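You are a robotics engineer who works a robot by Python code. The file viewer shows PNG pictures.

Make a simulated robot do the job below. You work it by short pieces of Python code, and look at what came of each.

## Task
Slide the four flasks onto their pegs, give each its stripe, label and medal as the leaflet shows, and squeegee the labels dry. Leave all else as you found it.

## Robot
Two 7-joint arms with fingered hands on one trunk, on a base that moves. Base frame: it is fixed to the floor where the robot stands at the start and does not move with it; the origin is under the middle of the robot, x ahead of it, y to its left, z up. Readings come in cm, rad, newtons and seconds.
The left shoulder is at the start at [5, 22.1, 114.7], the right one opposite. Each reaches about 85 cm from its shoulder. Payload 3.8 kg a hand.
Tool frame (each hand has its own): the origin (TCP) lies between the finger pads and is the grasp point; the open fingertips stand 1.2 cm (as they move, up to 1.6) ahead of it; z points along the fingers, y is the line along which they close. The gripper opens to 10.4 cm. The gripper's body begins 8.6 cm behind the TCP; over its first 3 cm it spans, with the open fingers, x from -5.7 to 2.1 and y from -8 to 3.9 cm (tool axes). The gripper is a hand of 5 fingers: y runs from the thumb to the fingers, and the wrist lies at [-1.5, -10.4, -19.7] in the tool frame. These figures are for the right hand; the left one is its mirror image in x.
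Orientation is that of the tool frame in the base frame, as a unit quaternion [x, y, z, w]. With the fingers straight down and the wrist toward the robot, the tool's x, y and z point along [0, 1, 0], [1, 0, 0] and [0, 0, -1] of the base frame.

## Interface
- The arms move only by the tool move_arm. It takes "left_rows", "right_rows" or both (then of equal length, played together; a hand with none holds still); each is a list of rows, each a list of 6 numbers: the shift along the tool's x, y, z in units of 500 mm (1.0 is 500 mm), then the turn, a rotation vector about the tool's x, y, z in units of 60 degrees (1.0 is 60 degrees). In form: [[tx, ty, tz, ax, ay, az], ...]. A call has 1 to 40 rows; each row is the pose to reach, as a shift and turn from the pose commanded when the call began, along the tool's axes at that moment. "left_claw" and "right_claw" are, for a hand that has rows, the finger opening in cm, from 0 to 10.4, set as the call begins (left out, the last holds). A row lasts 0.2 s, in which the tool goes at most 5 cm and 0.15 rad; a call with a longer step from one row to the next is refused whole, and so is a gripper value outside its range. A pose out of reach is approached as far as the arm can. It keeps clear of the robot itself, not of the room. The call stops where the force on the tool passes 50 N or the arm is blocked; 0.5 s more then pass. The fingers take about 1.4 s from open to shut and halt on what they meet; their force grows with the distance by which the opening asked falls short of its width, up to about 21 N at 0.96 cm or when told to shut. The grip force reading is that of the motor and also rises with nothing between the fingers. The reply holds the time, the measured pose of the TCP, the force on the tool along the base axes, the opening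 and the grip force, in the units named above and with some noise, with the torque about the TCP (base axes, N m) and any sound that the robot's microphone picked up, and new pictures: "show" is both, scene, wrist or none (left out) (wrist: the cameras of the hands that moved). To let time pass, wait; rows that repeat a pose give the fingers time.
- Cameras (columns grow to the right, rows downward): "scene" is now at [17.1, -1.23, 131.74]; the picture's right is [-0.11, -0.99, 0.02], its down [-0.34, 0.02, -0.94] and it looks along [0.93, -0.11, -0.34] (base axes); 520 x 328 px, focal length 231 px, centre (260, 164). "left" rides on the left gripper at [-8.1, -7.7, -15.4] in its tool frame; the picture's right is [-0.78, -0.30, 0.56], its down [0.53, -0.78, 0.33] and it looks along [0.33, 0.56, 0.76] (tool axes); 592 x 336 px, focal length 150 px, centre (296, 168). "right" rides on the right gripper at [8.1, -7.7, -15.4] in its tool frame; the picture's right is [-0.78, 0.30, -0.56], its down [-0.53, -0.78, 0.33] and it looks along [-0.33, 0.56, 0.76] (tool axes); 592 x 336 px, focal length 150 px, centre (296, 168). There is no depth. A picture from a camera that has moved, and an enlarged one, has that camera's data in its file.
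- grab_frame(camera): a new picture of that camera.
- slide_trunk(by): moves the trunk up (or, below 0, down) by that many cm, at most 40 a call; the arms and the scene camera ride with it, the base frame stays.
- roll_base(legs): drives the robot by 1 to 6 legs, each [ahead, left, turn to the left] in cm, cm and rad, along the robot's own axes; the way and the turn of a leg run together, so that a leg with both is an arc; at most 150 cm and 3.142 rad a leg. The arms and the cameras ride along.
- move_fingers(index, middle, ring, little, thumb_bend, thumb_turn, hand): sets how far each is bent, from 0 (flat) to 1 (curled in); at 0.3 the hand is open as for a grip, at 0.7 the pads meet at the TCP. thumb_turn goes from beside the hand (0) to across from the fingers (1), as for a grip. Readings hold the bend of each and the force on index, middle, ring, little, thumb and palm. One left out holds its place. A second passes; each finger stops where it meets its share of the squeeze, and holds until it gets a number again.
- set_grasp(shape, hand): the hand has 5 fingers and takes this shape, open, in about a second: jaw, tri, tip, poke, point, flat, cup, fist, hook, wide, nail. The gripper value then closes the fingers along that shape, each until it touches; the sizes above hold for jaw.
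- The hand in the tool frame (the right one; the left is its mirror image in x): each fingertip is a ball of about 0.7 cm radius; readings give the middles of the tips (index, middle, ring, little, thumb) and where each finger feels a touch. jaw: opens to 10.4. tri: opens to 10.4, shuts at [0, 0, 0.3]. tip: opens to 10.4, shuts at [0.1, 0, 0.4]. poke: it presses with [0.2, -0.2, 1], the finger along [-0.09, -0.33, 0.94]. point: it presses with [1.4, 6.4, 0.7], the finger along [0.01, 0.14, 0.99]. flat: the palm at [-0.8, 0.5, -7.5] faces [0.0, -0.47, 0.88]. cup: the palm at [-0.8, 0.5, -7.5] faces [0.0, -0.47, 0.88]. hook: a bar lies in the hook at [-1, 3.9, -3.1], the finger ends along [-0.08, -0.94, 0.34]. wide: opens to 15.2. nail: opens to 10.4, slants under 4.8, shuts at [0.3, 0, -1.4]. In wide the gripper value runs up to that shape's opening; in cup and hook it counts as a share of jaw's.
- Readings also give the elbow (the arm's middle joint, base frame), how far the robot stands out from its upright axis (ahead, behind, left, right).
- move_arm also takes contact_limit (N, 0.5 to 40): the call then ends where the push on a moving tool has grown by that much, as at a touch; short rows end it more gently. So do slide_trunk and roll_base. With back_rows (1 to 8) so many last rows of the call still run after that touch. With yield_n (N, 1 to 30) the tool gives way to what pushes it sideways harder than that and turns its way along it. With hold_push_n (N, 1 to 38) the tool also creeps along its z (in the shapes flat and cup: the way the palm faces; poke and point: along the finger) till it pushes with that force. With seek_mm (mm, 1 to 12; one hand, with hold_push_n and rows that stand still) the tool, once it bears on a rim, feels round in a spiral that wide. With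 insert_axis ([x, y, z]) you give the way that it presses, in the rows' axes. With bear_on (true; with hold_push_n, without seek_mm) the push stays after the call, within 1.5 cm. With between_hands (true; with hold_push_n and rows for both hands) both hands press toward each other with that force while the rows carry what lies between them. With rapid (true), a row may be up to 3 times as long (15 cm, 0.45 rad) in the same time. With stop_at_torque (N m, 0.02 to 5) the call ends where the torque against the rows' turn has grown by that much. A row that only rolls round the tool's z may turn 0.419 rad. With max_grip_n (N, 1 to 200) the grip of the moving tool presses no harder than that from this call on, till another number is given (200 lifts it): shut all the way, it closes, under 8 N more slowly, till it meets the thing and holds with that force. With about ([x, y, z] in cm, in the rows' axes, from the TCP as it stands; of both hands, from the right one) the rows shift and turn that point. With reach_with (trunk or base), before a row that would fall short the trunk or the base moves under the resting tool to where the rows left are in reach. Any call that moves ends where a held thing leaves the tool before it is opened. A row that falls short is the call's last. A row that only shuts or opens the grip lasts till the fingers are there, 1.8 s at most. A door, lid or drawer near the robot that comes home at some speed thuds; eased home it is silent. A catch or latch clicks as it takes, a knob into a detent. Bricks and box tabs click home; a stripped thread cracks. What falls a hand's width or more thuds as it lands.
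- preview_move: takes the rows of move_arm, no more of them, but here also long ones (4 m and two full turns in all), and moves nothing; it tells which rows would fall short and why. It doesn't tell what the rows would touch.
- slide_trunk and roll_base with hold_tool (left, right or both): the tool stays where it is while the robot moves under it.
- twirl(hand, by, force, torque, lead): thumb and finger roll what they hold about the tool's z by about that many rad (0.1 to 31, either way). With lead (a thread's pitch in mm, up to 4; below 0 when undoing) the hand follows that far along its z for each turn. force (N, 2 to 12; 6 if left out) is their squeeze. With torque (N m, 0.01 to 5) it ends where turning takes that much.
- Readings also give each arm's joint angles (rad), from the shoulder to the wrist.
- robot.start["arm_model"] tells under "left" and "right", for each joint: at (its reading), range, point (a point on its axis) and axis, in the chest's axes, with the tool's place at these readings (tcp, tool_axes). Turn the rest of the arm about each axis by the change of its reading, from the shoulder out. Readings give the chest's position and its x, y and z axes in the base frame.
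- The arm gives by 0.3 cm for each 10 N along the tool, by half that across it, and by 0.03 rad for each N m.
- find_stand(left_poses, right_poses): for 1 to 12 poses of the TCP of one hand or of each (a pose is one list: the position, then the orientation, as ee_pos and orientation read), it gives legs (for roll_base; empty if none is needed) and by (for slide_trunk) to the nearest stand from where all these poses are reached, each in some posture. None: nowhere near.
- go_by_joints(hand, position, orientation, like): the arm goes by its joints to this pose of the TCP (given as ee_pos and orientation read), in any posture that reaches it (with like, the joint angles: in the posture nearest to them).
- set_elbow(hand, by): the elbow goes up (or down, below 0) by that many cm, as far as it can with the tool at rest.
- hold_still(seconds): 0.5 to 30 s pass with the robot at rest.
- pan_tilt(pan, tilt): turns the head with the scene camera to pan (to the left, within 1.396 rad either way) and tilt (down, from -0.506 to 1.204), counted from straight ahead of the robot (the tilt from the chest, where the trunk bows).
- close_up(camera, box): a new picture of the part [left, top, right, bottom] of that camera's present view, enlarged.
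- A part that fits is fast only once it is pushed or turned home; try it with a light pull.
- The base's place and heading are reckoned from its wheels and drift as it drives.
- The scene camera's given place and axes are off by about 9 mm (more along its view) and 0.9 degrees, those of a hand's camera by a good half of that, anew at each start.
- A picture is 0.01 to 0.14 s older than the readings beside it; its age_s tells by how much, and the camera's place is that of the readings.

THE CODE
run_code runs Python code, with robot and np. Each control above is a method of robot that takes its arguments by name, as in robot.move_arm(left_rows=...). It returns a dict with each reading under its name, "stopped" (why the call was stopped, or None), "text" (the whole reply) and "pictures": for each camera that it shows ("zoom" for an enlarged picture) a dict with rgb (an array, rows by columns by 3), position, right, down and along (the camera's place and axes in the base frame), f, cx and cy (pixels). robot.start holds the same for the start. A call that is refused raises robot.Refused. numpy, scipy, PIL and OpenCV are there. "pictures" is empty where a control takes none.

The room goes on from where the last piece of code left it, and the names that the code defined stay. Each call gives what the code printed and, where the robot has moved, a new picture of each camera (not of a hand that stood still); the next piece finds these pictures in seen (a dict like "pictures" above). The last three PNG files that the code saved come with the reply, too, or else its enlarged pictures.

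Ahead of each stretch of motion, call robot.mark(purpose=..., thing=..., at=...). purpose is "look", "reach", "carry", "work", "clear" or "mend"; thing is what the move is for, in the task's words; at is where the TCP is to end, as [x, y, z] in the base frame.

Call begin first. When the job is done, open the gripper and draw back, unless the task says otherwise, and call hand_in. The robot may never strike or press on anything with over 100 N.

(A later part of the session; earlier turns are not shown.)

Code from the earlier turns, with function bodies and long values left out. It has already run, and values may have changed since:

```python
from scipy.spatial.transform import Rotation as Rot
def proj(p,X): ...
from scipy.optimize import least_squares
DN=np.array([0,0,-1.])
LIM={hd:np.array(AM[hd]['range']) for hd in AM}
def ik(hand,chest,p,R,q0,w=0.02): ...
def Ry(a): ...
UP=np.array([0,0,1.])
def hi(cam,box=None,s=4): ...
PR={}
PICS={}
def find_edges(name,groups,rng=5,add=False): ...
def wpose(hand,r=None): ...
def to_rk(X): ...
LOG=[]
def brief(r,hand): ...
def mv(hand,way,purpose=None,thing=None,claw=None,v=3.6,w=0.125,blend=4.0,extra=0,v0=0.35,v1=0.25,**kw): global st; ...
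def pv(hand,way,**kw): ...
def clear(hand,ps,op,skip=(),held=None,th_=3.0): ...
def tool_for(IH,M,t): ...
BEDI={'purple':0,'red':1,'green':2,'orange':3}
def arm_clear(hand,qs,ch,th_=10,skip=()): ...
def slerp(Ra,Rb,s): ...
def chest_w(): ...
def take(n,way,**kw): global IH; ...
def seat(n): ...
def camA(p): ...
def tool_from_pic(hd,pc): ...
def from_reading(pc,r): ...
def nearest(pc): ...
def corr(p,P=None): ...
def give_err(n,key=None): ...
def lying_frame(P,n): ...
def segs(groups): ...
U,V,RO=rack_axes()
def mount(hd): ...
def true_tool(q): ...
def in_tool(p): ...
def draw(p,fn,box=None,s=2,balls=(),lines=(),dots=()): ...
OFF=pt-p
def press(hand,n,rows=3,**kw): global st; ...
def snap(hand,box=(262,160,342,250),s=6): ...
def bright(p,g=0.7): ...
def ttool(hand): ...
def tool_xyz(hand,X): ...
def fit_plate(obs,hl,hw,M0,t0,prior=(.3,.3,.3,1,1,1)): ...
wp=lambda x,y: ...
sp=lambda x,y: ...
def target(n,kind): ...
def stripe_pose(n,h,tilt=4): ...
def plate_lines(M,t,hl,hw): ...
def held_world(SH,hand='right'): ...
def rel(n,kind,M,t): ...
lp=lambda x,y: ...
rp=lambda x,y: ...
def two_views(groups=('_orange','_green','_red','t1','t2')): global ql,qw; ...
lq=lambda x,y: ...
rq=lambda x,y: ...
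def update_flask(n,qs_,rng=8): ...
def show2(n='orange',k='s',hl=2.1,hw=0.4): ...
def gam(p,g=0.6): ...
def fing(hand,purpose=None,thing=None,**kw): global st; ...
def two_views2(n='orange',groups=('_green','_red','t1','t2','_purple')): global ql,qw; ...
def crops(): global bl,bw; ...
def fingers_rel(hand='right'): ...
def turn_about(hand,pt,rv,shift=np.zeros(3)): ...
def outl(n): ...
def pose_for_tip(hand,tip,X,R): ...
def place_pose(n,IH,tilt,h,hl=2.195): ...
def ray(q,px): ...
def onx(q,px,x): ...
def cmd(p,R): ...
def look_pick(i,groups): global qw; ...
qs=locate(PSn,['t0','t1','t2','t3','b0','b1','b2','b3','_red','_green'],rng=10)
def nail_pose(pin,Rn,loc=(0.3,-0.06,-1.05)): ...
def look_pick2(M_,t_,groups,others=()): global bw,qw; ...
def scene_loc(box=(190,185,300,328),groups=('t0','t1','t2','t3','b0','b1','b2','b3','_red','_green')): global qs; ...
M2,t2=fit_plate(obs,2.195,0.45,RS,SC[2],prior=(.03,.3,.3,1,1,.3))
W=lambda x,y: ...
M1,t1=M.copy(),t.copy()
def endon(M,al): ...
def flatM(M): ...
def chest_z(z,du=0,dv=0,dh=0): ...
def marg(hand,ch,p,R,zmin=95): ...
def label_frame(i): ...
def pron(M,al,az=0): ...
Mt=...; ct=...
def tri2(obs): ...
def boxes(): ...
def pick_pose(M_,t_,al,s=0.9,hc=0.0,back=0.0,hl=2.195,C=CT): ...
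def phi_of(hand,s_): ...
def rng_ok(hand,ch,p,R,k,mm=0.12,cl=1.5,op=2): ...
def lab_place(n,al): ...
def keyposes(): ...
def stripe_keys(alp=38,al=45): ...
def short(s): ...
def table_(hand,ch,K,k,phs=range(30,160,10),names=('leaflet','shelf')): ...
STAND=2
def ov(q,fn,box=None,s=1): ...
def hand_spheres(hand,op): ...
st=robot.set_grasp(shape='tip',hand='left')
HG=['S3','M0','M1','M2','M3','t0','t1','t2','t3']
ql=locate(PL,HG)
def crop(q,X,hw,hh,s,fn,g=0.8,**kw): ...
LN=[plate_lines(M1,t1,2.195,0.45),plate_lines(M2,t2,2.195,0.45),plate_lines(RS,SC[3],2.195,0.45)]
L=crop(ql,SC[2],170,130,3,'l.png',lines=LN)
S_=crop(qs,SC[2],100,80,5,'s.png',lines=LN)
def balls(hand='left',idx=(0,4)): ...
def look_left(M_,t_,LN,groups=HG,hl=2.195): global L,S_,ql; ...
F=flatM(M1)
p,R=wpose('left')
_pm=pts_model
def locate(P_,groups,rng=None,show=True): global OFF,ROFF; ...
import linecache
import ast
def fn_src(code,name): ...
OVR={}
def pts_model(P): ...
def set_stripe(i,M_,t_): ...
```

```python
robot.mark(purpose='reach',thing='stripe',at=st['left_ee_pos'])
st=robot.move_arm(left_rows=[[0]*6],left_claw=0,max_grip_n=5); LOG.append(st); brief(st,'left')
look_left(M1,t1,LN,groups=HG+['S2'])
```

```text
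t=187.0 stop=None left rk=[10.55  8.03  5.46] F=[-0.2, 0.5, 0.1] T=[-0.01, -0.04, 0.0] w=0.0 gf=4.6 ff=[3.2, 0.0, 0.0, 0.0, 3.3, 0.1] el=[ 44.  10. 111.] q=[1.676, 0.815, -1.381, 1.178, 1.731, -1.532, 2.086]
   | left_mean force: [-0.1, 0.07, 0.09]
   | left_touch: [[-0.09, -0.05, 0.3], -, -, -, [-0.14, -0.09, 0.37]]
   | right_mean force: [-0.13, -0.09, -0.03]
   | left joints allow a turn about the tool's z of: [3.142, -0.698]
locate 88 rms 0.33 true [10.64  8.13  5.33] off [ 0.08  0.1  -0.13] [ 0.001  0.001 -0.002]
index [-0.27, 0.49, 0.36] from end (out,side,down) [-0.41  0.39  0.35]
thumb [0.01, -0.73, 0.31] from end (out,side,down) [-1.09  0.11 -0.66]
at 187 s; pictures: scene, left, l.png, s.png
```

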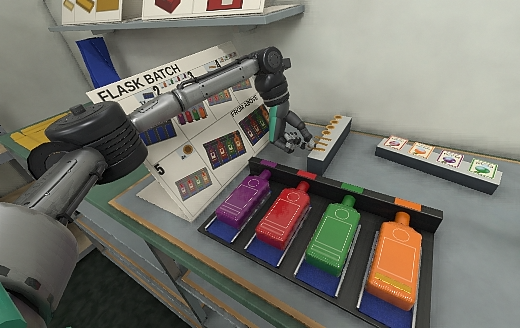

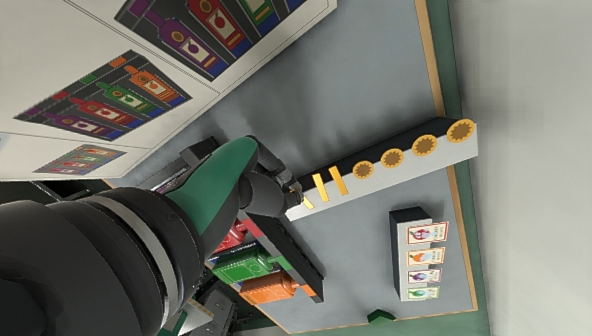

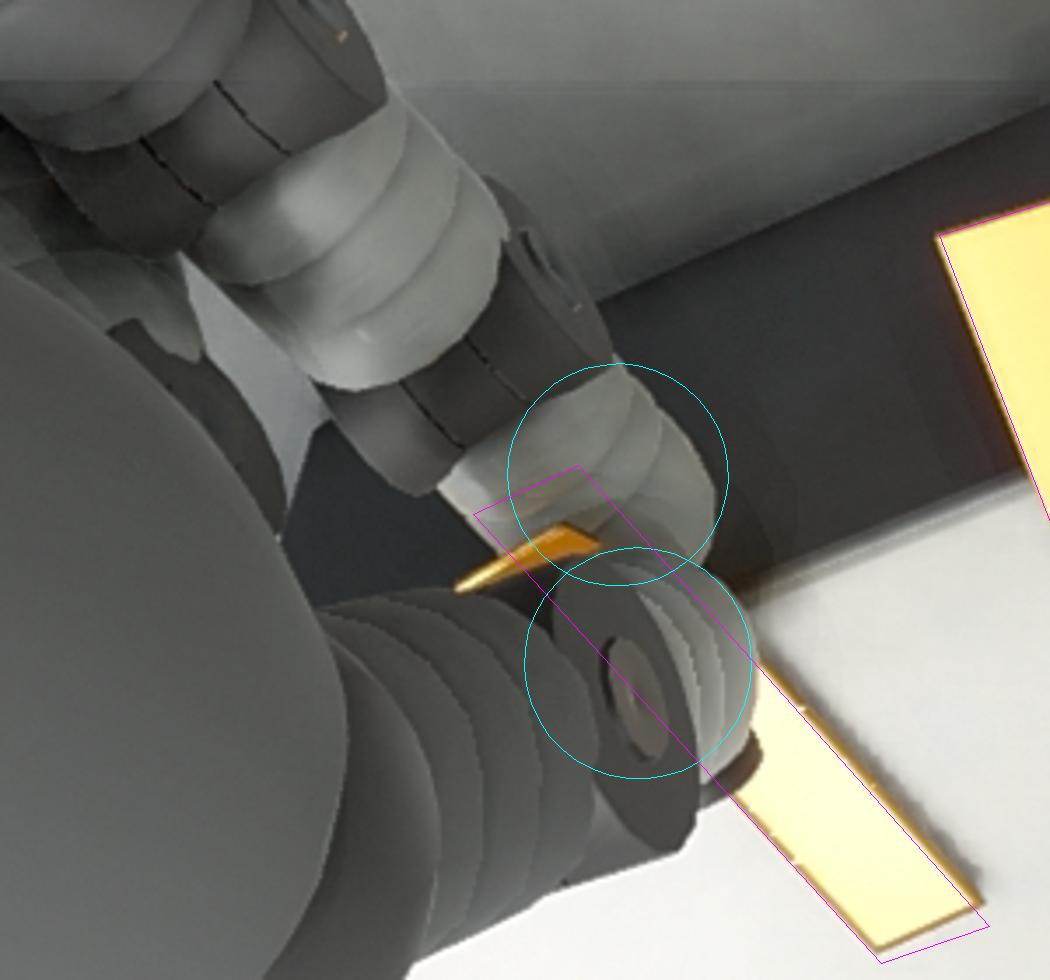

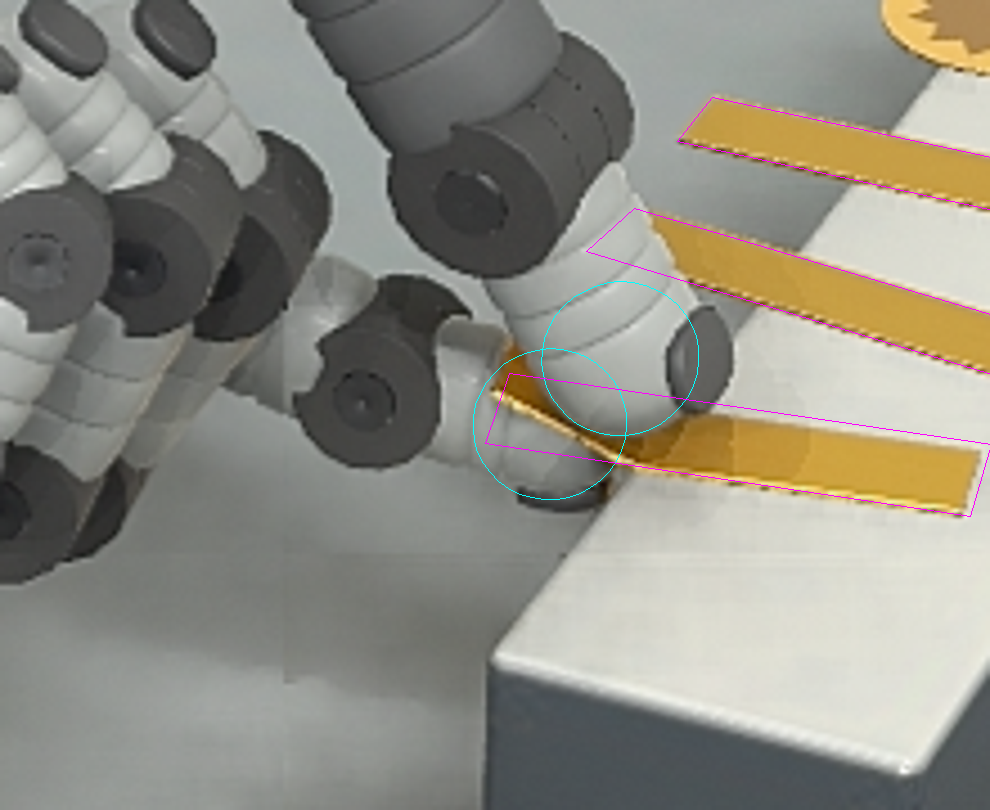

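```python
p,R=wpose('left')
mv('left',[(p+UP*3.6-F[:,0]*0.8-U*0.3,R)],'carry','stripe',v=1.0,v0=0.3)
def look_held(groups=HG,dz=1.6,sg=('t0','t1','t2','t3','b1','b2','b3','_red','_green','_purple'),LN=()):
    global ql,L,S_
    PL=dict(hi('left',[200,60,480,300],6),stand=STAND); ql=locate(PL,list(groups))
    scene_loc((190,90,450,300),sg)
    p,R=ttool('left'); X=p+R@[0,0,dz]
    L=crop(ql,X,150,140,3.5,'l.png',lines=LN); S_=crop(qs,X,110,90,4.5,'s.png',lines=LN)
look_held(HG+['S2'])
```

```text
t=188.7 stop=None left rk=[10.3   7.14  8.96] F=[0.4, 0.2, 0.2] T=[-0.01, -0.01, 0.01] w=0.0 gf=5.0 ff=[4.2, 0.0, 0.0, 0.1, 4.5, 0.0] el=[ 45.  11. 112.] q=[1.726, 0.801, -1.354, 1.187, 1.737, -1.597, 2.124]
   | left_touch: [[-0.12, 0.07, 0.4], -, -, -, [-0.13, 0.04, 0.41]]
   | left joints allow a turn about the tool's z of: [3.316, -0.698]
   rows 6 err [-0.07 -0.1  -0.1 ] [-0.001 -0.001 -0.002]
locate 88 rms 0.33 true [10.41  7.28  8.93] off [ 0.1   0.14 -0.03] [ 0.002  0.002 -0.001]
at 189 s; pictures: scene, left, l.png, s.png
```

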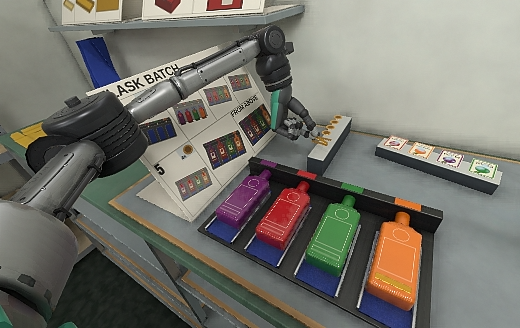

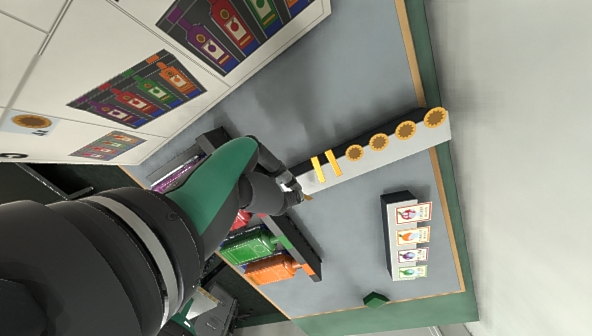

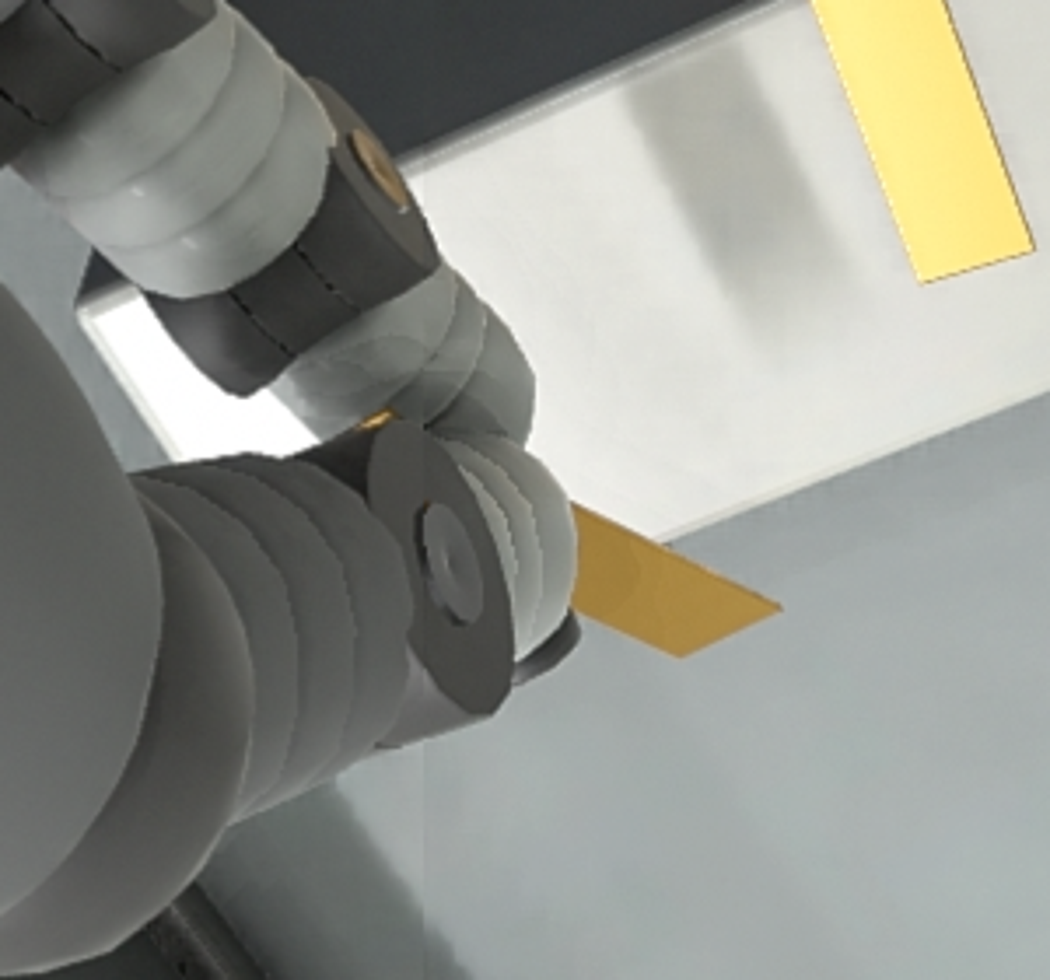

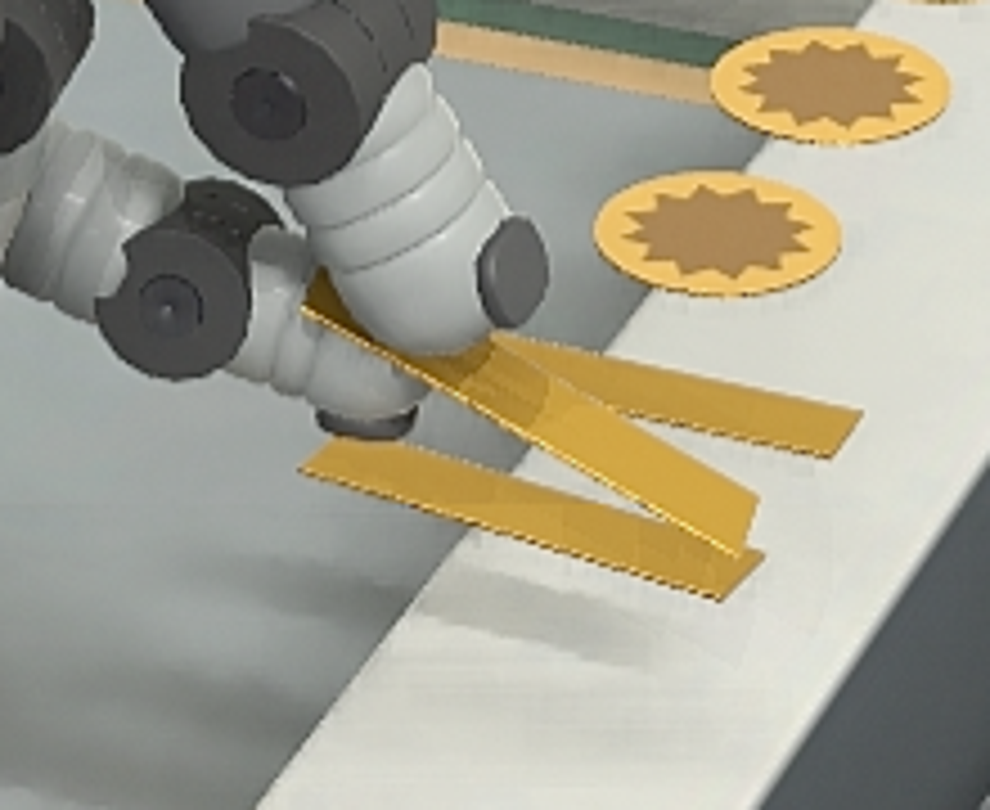

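```python
p,R=ttool('left')
Mh0=np.stack([-R[:,2],np.cross(R[:,1],-R[:,2]),R[:,1]],1)
obs=[(qs,'FL',S_(305,308)),(qs,'FR',S_(738,553)),(qs,'BR',S_(757,497)),(qs,'B',S_(495,336)),(ql,'BR',L(781,606)),(ql,'FR',L(681,656)),(ql,'B',L(572,503)),(ql,'F',L(572,606))]
M,t=fit_plate(obs,2.195,0.45,Mh0,p+R@[0,0,1.7],prior=(.5,.5,.5,1,1,1))
SH=(R.T@M,R.T@(t-p)); print(np.degrees(Rot.from_matrix(Mh0.T@M).as_rotvec()).round(1),SH[1].round(2)); print('pinch on sheet',(M.T@(p+R@[-0.12,0.05,0.4]-t)).round(2))
print(st['left_fingertips'])
```

```text
plate rms 0.575 sd [0.8 0.3 0.3] [0.01 0.01 0.01]
[-5.4 -6.8 -3.4] [ 0.08 -0.33  1.76]
pinch on sheet [1.38 0.25 0.24]
[[-0.27, 0.49, 0.36], [0.93, -0.29, -5.74], [2.49, -0.64, -6.47], [3.64, -0.64, -6.92], [-0.03, -0.56, 0.28]]
at 189 s; pictures: none, as the robot has not moved
```

```python
def lay_pose(n,SH,beta,delta,lift=0.0,shift=np.zeros(3)):
    Mt,ct=target(n,'s'); x=Mt[:,0]; dr=lambda a:x*np.cos(np.radians(a))+UP*np.sin(np.radians(a))
    E=ct-x*2.195+UP*(0.04+lift)+shift; h1=E+1.463*(dr(beta-3*delta)+dr(beta-2*delta))
    return tool_for(SH,Mt@Ry(np.radians(beta)),h1-0.7317*dr(beta))
def low_pts(ps,n,op=0.0):
    Mt,ct=target(n,'s'); p,R=ps; S=hand_spheres('left',op); X=p+S[:,:3]@R.T; h=(X-ct)@UP-S[:,3]; j=np.argsort(h)[:3]; return [(S[k,:3].round(1).tolist(),round(float(h[k]),2)) for k in j]
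BE=46
for dl in (0,6,11,12): 
    ps_=lay_pose('green',SH,BE,dl); print(dl,to_rk(ps_[0]).round(2),low_pts(ps_,'green')[0])
ch=chest_w(); table_('left',ch,{n:lay_pose(n,SH,BE,11) for n in ('green','red','purple')},0,range(50,120,10))
ph,Rh=cmd(*lay_pose('green',SH,BE,0,lift=0.7)); p,R=wpose('left')
way=[(p+UP*0.8-U*4-V*1,slerp(R,Rh,0.1),3.0),(ph+UP*2.2+U*3,slerp(R,Rh,0.9),2.0),(ph,Rh)]
ps=pv('left',way,v=3.0); clear('left',ps,0.0)
def sim_arm(hand,ps,ch=None,q=None):
    ch=ch or chest_w(); q=np.array(st[hand+'_joint angles']) if q is None else q; qs_=[]
    for p,R in ps: q,e=ik(hand,ch,p,R,q); qs_.append(q)
    qs_=np.array(qs_); m=np.minimum(qs_-LIM[hand][:,0],LIM[hand][:,1]-qs_); print('end q',qs_[-1].round(2),'min margins',m.min(0).round(2),'err',round(e,2)); arm_clear(hand,qs_,ch,th_=6); return qs_
qs_=sim_arm('left',ps)
```

```text
0 [-14.32  -4.09   7.16] ([-0.1, 0.7, 0.4], 1.32)
6 [-14.32  -3.62   6.56] ([-0.1, 0.7, 0.4], 0.72)
11 [-14.32  -3.36   5.98] ([-0.1, 0.7, 0.4], 0.14)
12 [-14.32  -3.33   5.85] ([-0.1, 0.7, 0.4], 0.02)
               50          60          70          80          90         100         110
green -0.29j6   2 -0.14j6   1  0.01j6   1  0.15j7   2  0.18j7   3  0.21j7   5  0.26j7   8
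red   -0.27j6   6 -0.12j6   6  0.02j6   7  0.17j6   8  0.29j4   9  0.29j4  11  0.02j3  13
purple-0.24j6   5 -0.10j6   6  0.05j6   6  0.19j6   7 -0.13j3   8 -1.92j1   9 -1.88j1  10
12 rows: every row is in reach
clearance {'stripes': (2.6, 0, [-0.2, 1.7, -1.2]), 'green': (2.0, 11, [-0.1, 0.7, 0.4])}
end q [ 1.78  0.96 -1.4   2.19  1.8  -1.75  2.86] min margins [1.17 1.24 1.17 0.33 1.05 0.25 0.14] err 0.0
arm clearance {'leaflet': (2.6, 1, 2)}
at 189 s; pictures: scene
```

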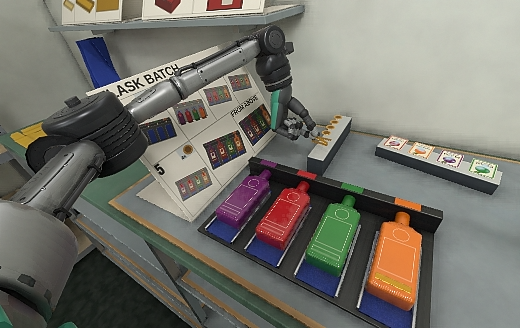

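```python
mv('left',way,'carry','stripe',v=3.0)
def look_lay(n,k='s',hl=2.195,hw=0.45,extra=(),gl=None):
    global ql,L,S_,Mt,ct
    PL=dict(hi('left',[200,60,520,336],6),stand=STAND); ql=locate(PL,gl or ['_'+m for m in BEDI]+['t0','t1','t2','t3'])
    scene_loc((190,140,450,328),['t0','t1','t2','t3','b0','b1','b2','b3']+['_'+m for m in BEDI])
    Mt,ct=target(n,k); LN=[plate_lines(Mt,ct,hl,hw)]+list(extra() if callable(extra) else extra)
    L=crop(ql,ct+UP*0.7,170,160,3,'l.png',lines=LN); S_=crop(qs,ct+UP*0.9,150,130,3.4,'s.png',lines=LN)
look_lay('green',extra=lambda:[plate_lines(*held_world(SH,'left'),2.195,0.45)])
```

```text
t=191.4 stop=None left rk=[-14.31  -4.1    8.02] F=[0.4, -0.9, 0.1] T=[0.02, 0.03, -0.02] w=0.0 gf=4.9 ff=[4.5, 0.0, 0.0, 0.0, 4.4, 0.0] el=[ 41.  14. 113.] q=[1.801, 0.969, -1.405, 2.187, 1.817, -1.744, 2.848]
   | left_touch: [[-0.13, 0.0, 0.37], -, -, -, [-0.18, 0.01, 0.43]]
   | left joints allow a turn about the tool's z of: [0.873, -0.175]
   rows 12 err [0.12 0.13 0.13] [-0.005 -0.003 -0.   ]
locate 172 rms 0.31 true [-14.26  -3.91   7.89] off [ 0.04  0.2  -0.13] [ 0.003 -0.001 -0.003]
at 191 s; pictures: scene, left, l.png, s.png
```

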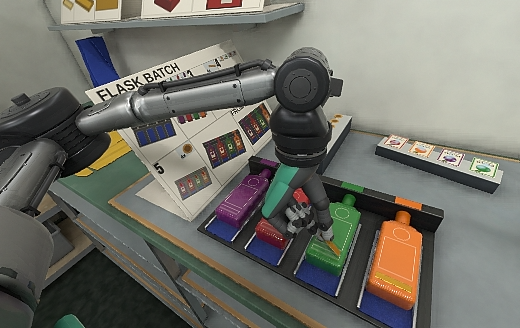

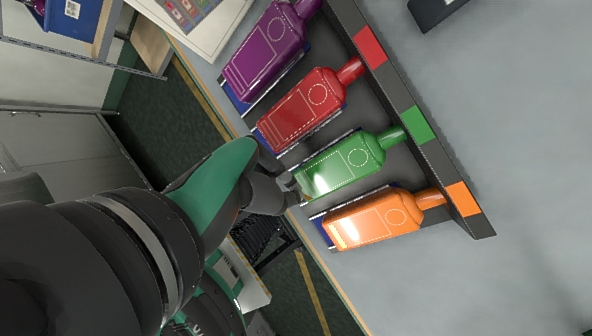

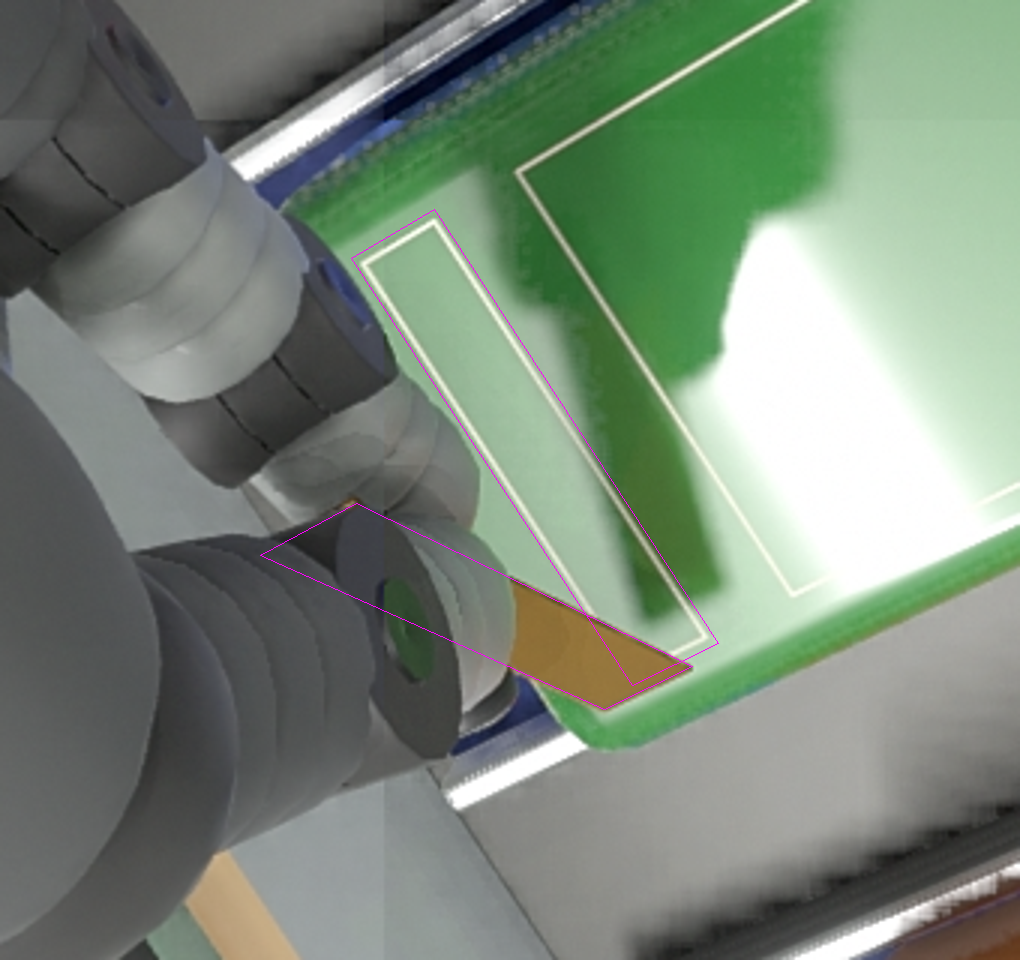

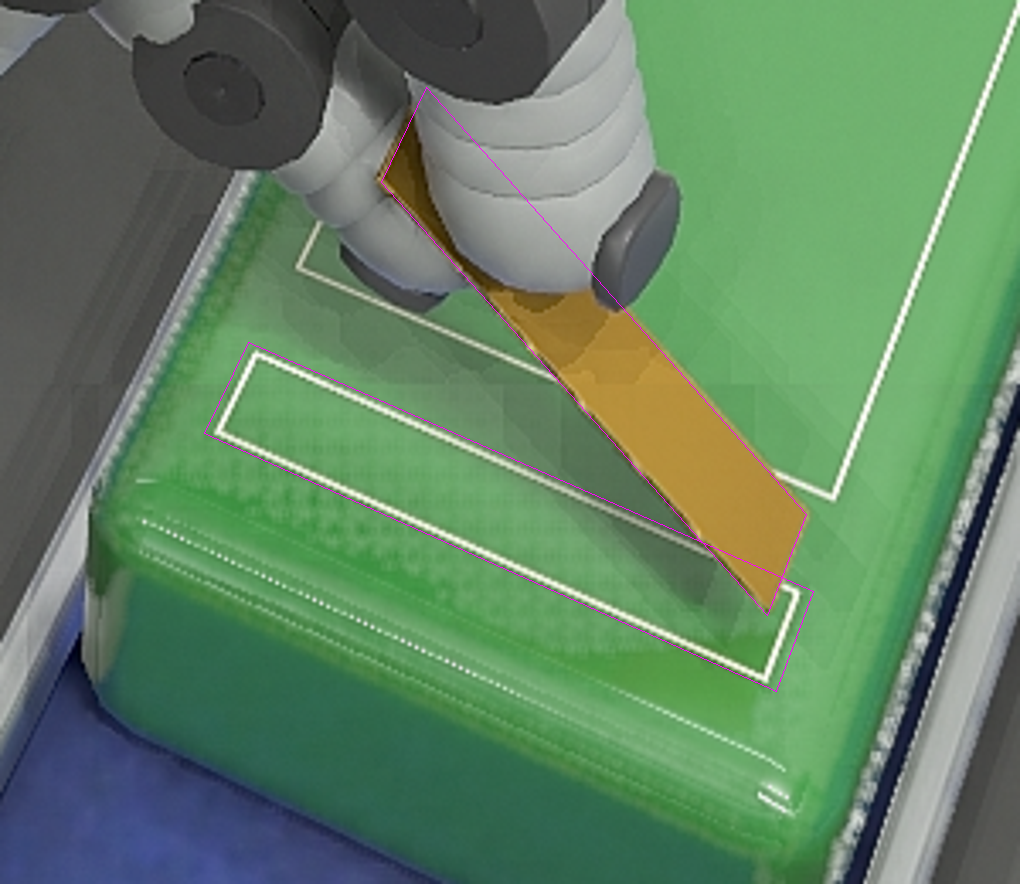

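```python
def bent_lines(n,beta,delta):
    Mt,ct=target(n,'s'); x=Mt[:,0]; dr=lambda a:x*np.cos(np.radians(a))+UP*np.sin(np.radians(a))
    P=[ct-x*2.195+UP*0.04]
    for a in (beta-3*delta,beta-2*delta,beta): P.append(P[-1]+1.463*dr(a))
    return [[q+Mt[:,1]*0.45 for q in P]+[q-Mt[:,1]*0.45 for q in P[::-1]]+[P[0]+Mt[:,1]*0.45]]
print(rel('green','s',*held_world(SH,'left')))
way=[(*cmd(*lay_pose('green',SH,BE,d)),0.15) for d in (0,2.5,5)]
mv('left',way,'carry','stripe',v=0.4,extra=0)
look_lay('green',extra=lambda:bent_lines('green',BE,5))
p,R=ttool('left'); print(((p-lay_pose('green',SH,BE,5)[0])@Mt).round(2))
```

```text
vs target (left,far,down): [-0.49  0.06 -2.36] rot deg [-0.3 45.6  0. ]
None
t=193.0 stop=None left rk=[-14.46  -3.91   6.67] F=[-0.3, 0.1, 0.1] T=[-0.01, 0.03, 0.01] w=0.0 gf=5.1 ff=[4.4, 0.0, 0.0, 0.0, 4.3, 0.0] el=[ 41.  14. 112.] q=[1.78, 0.974, -1.421, 2.197, 1.789, -1.731, 2.848]
   | left_touch: [[-0.12, -0.03, 0.35], -, -, -, [-0.16, -0.05, 0.43]]
   | left joints allow a turn about the tool's z of: [0.873, -0.175]
   rows 6 err [-0.1  -0.03 -0.13] [ 0.002  0.001 -0.003]
locate 164 rms 0.32 true [-14.42  -3.76   6.62] off [ 0.04  0.15 -0.05] [ 0.    -0.001 -0.002]
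[-0.07 -0.1   0.05]
at 193 s; pictures: scene, left, l.png, s.png
```

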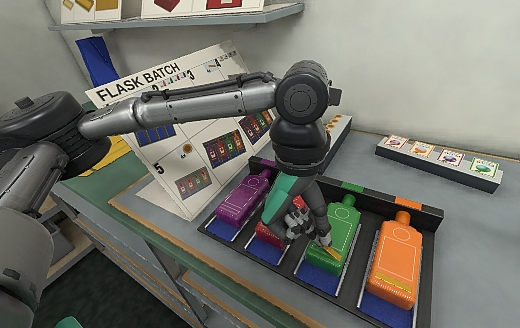

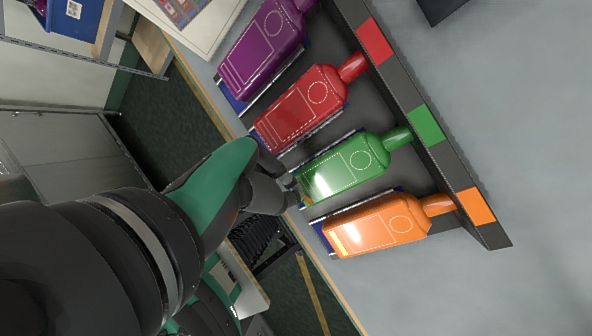

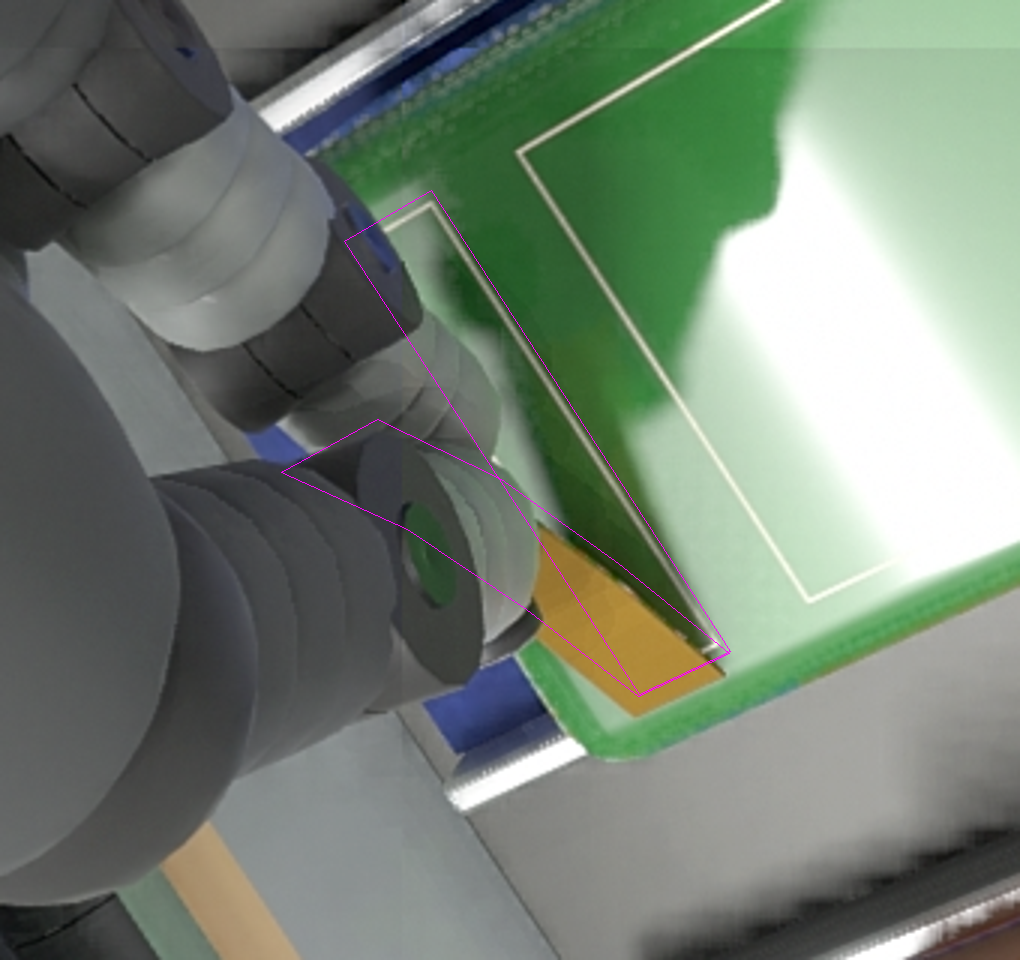

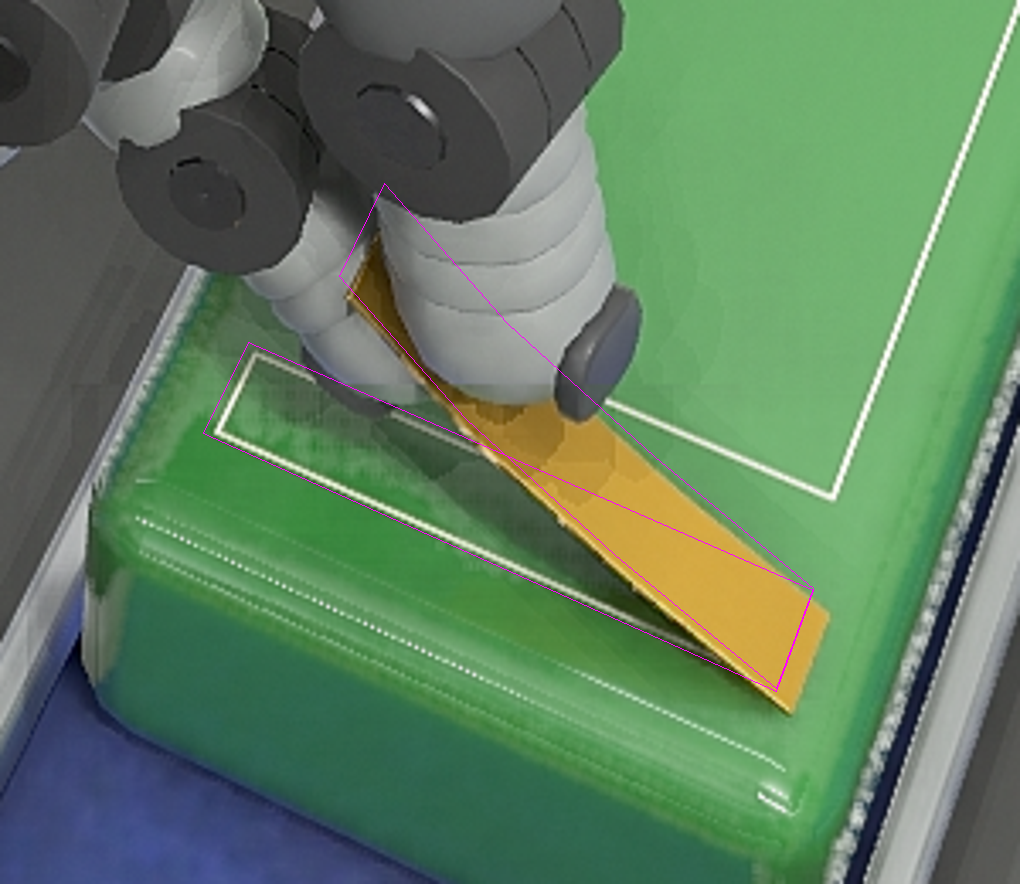

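```python
sh=Mt[:,0]*0.10
way=[(*cmd(*lay_pose('green',SH,BE,d,shift=sh)),0.1) for d in (6,8.5,10.6)]
mv('left',way,'carry','stripe',v=0.3,extra=0)
look_lay('green',extra=lambda:bent_lines('green',BE,10.6))
p,R=ttool('left'); print(((p-lay_pose('green',SH,BE,10.6)[0])@Mt).round(2),low_pts((p,R),'green')[0])
```

```text
t=194.3 stop=None left rk=[-14.37  -3.48   6.07] F=[0.1, 0.0, 0.5] T=[0.02, 0.02, -0.01] w=0.0 gf=4.9 ff=[4.5, 0.1, 0.1, 0.0, 4.4, 0.0] el=[ 41.  14. 112.] q=[1.766, 0.988, -1.428, 2.199, 1.773, -1.724, 2.833]
   | left_touch: [[-0.1, 0.03, 0.35], -, -, -, [-0.13, -0.07, 0.31]]
   | left joints allow a turn about the tool's z of: [0.873, -1.047]
   rows 5 err [-0.02 -0.04 -0.01] [-0.     0.001 -0.002]
locate 164 rms 0.35 true [-14.27  -3.34   5.99] off [ 0.1   0.13 -0.08] [ 0.    -0.001 -0.002]
[0.04 0.05 0.03] ([-0.1, 0.7, 0.4], 0.15)
at 194 s; pictures: scene, left, l.png, s.png
```

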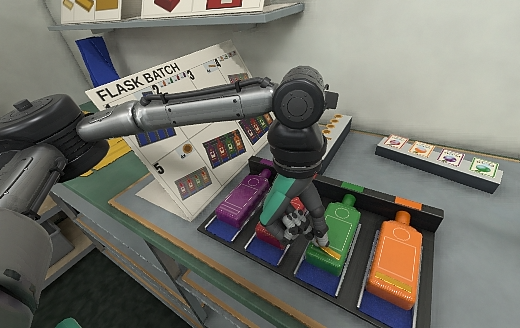

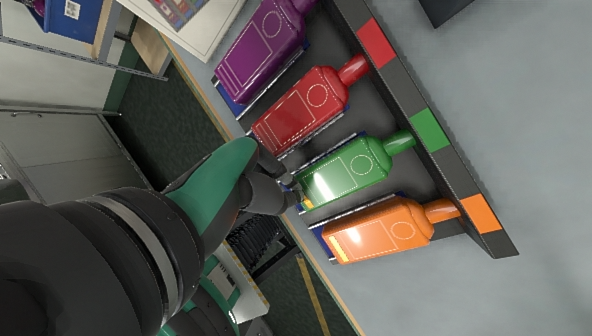

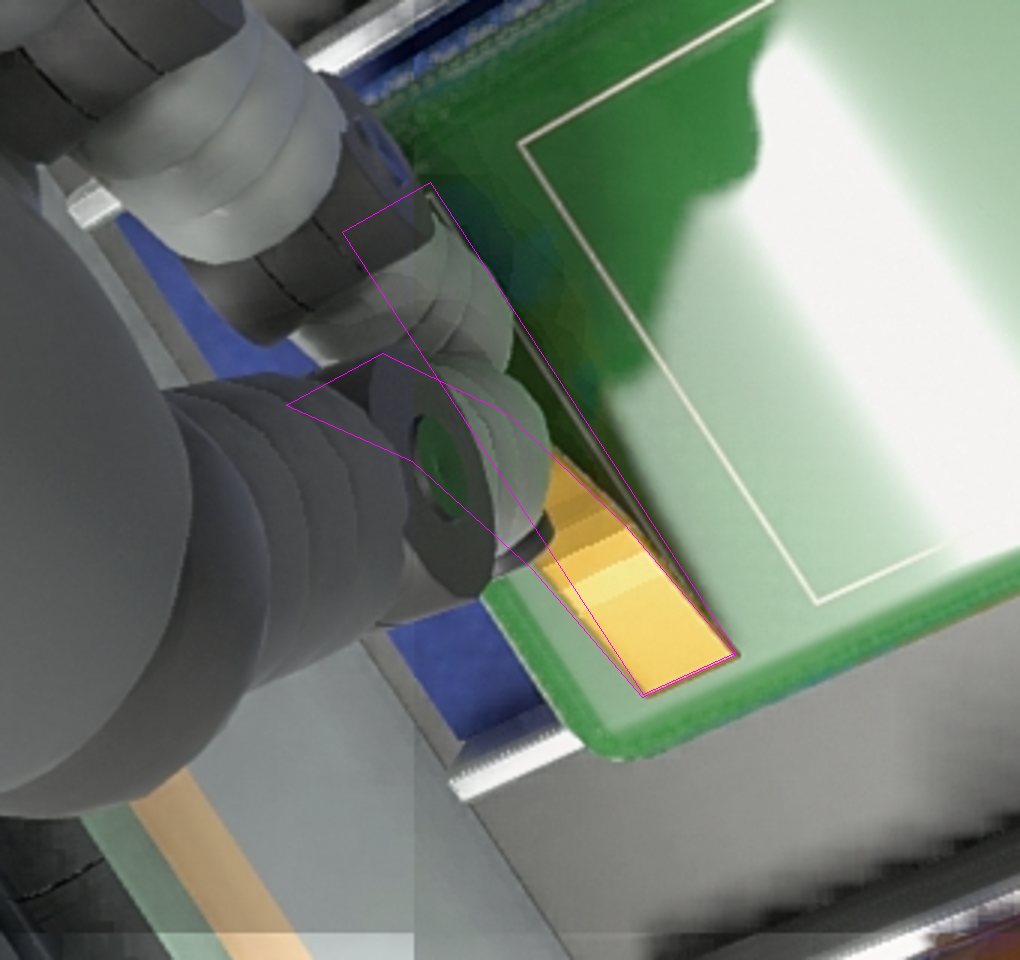

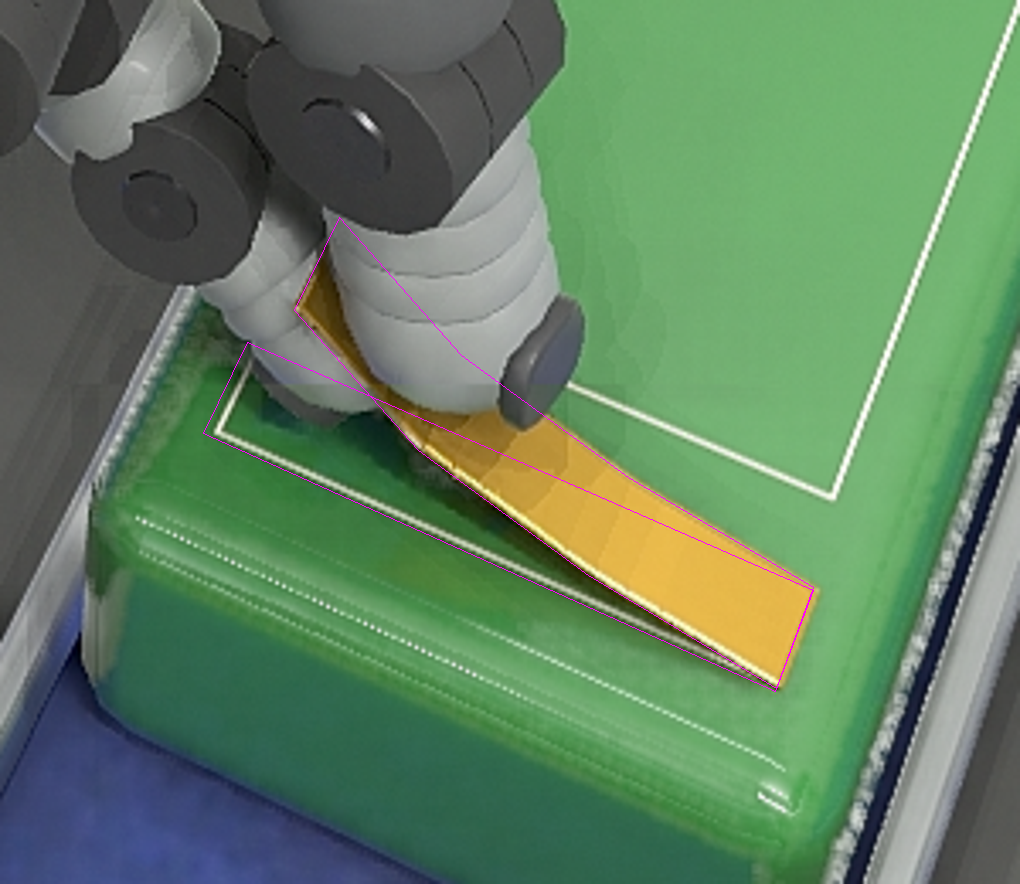

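```python
p,R=wpose('left')
mv('left',[(p+DN*0.12+Mt[:,0]*0.03,R)],'carry','stripe',v=0.3)
p,R=wpose('left')
mv('left',[(p+UP*0.25,R,0.05),(p+UP*0.28+Mt[:,0]*0.3,R)],'clear','stripe',claw=0.7,v=0.25,v0=1,max_grip_n=200)
look_lay('green')
```

```text
t=194.9 stop=None left rk=[-14.22  -3.48   5.91] F=[-0.2, 0.9, 0.4] T=[0.02, 0.01, 0.0] w=0.0 gf=5.0 ff=[4.5, 0.0, 0.0, 0.0, 4.4, 0.1] el=[ 41.  14. 112.] q=[1.765, 0.986, -1.429, 2.196, 1.768, -1.723, 2.827]
   | left_touch: [[-0.13, -0.02, 0.4], -, -, -, [-0.1, -0.06, 0.4]]
   | left joints allow a turn about the tool's z of: [0.873, -1.047]
   rows 2 err [ 0.15 -0.03 -0.04] [ 0. -0. -0.]
t=196.2 stop=None left rk=[-14.32  -3.27   6.24] F=[-1.2, -0.9, 3.1] T=[0.0, 0.03, -0.01] w=1.57 gf=0.0 ff=[3.2, 0.0, 0.0, 0.1, 0.1, 0.0] el=[ 40.  14. 113.] q=[1.768, 0.997, -1.424, 2.201, 1.775, -1.728, 2.827]
   | left_touch: [[-0.23, 1.47, 0.79], -, -, -, -]
   | left joints allow a turn about the tool's z of: [0.873, -1.047]
   rows 4 err [-0.1  -0.1   0.05] [ 0. -0. -0.]
locate 167 rms 0.44 true [-14.29  -3.05   6.1 ] off [ 0.03  0.22 -0.14] [ 0.001 -0.002 -0.001]
at 197 s; pictures: scene, left, l.png, s.png
```

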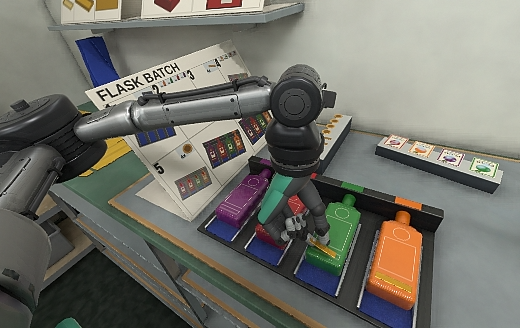

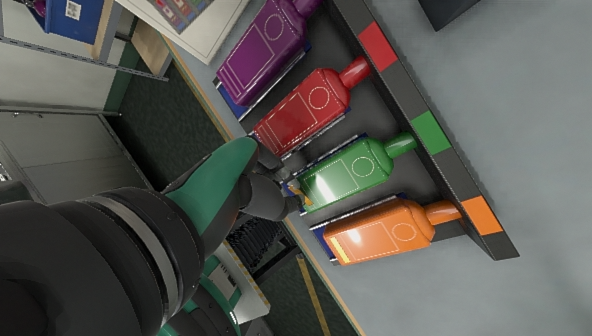

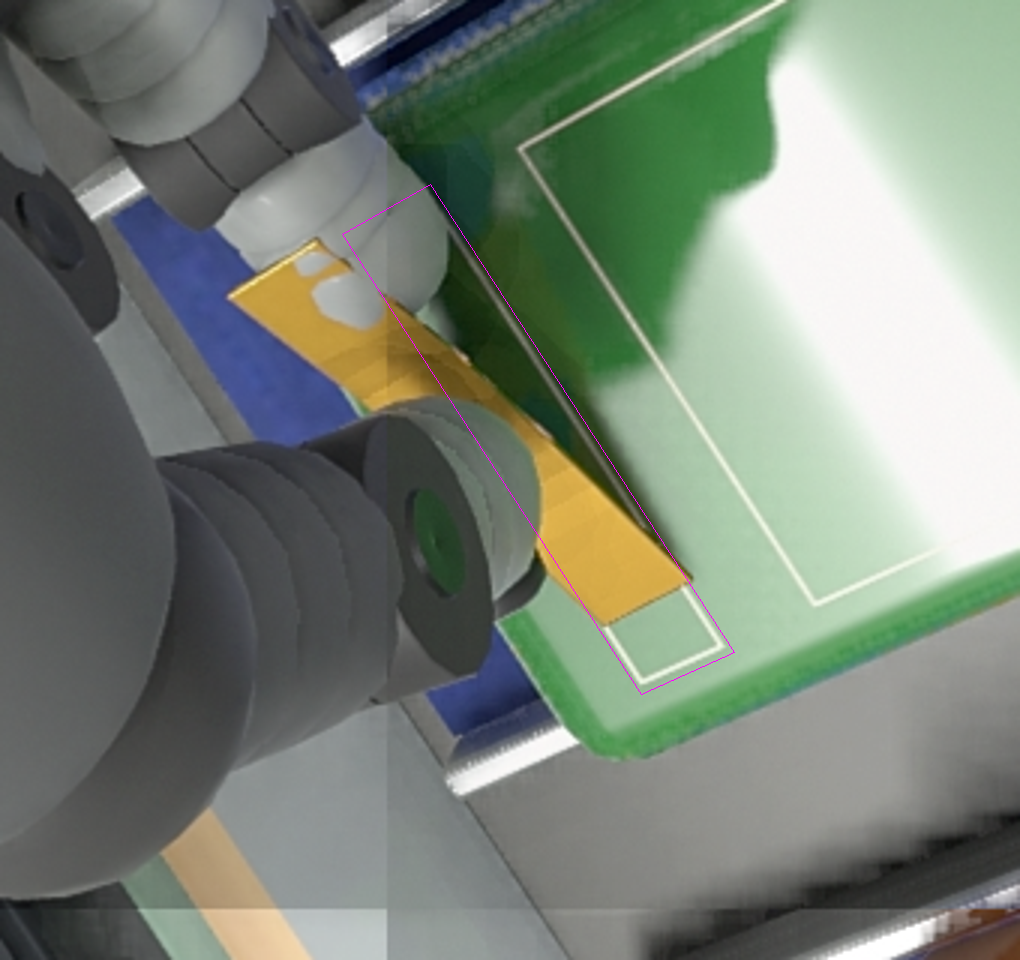

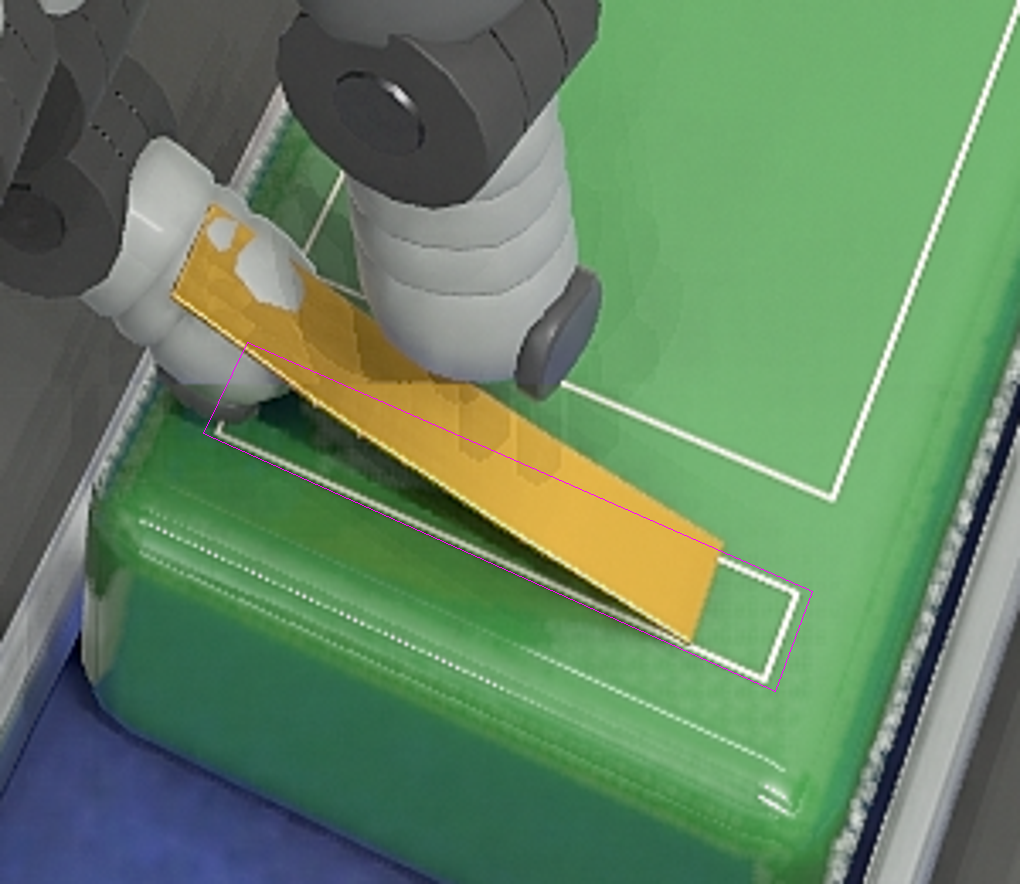

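```python
obs=[(qs,'FL',S_(173,294)),(qs,'BL',S_(214,205)),(qs,'FR',S_(690,641)),(qs,'BR',S_(723,543)),(ql,'BL',L(318,240)),(ql,'FL',L(230,296)),(ql,'BR',L(692,578)),(ql,'FR',L(607,625))]
M,t=fit_plate(obs,2.195,0.45,Mt@Ry(0.33),ct+Mt[:,0]*0.6+UP*0.7,prior=(.5,.5,.5,1,1,1)); rel('green','s',M,t)
print([((c_-ct)@Mt).round(2) for c_ in plate_lines(M,t,2.195,0.45)[:4]])
fingers_rel('left'); print(st['left_fingertips'])
for nm,a,b in (('index',(352,245),(243,312)),('thumb',(425,505),(478,268))):
    X=tri2([(ql,L(*a)),(qs,S_(*b))]); print(nm,((X-ct)@Mt).round(2),((X-t)@M).round(2))
```

```text
plate rms 0.52 sd [0.8 0.2 0.1] [0.   0.   0.01]
vs target (left,far,down): [ 0.47 -0.02 -0.89] rot deg [ 0.8 23.7 -2.5]
[array([ 2.5 ,  0.35, -1.77]), array([ 2.46, -0.55, -1.77]), array([-1.56, -0.38, -0.01]), array([-1.52,  0.52, -0.  ])]
index [ 2.81  0.02 -0.52]
middle [ 4.35 -0.4  -5.85]
ring [ 4.54 -1.77 -7.24]
little [ 4.97 -3.03 -7.84]
thumb [ 0.58  0.29 -2.21]
touch [ 2.4   0.23 -0.21]
[[0.0, 1.63, 0.31], [0.93, -0.3, -4.82], [2.44, -0.86, -5.95], [3.74, -0.76, -6.61], [-0.01, -1.18, 0.3]]
index [ 2.17  0.09 -0.91] [1.56 0.18 0.65]
thumb [ 0.52  0.27 -2.4 ] [ 0.64  0.29 -1.37]
at 197 s; pictures: none, as the robot has not moved
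```

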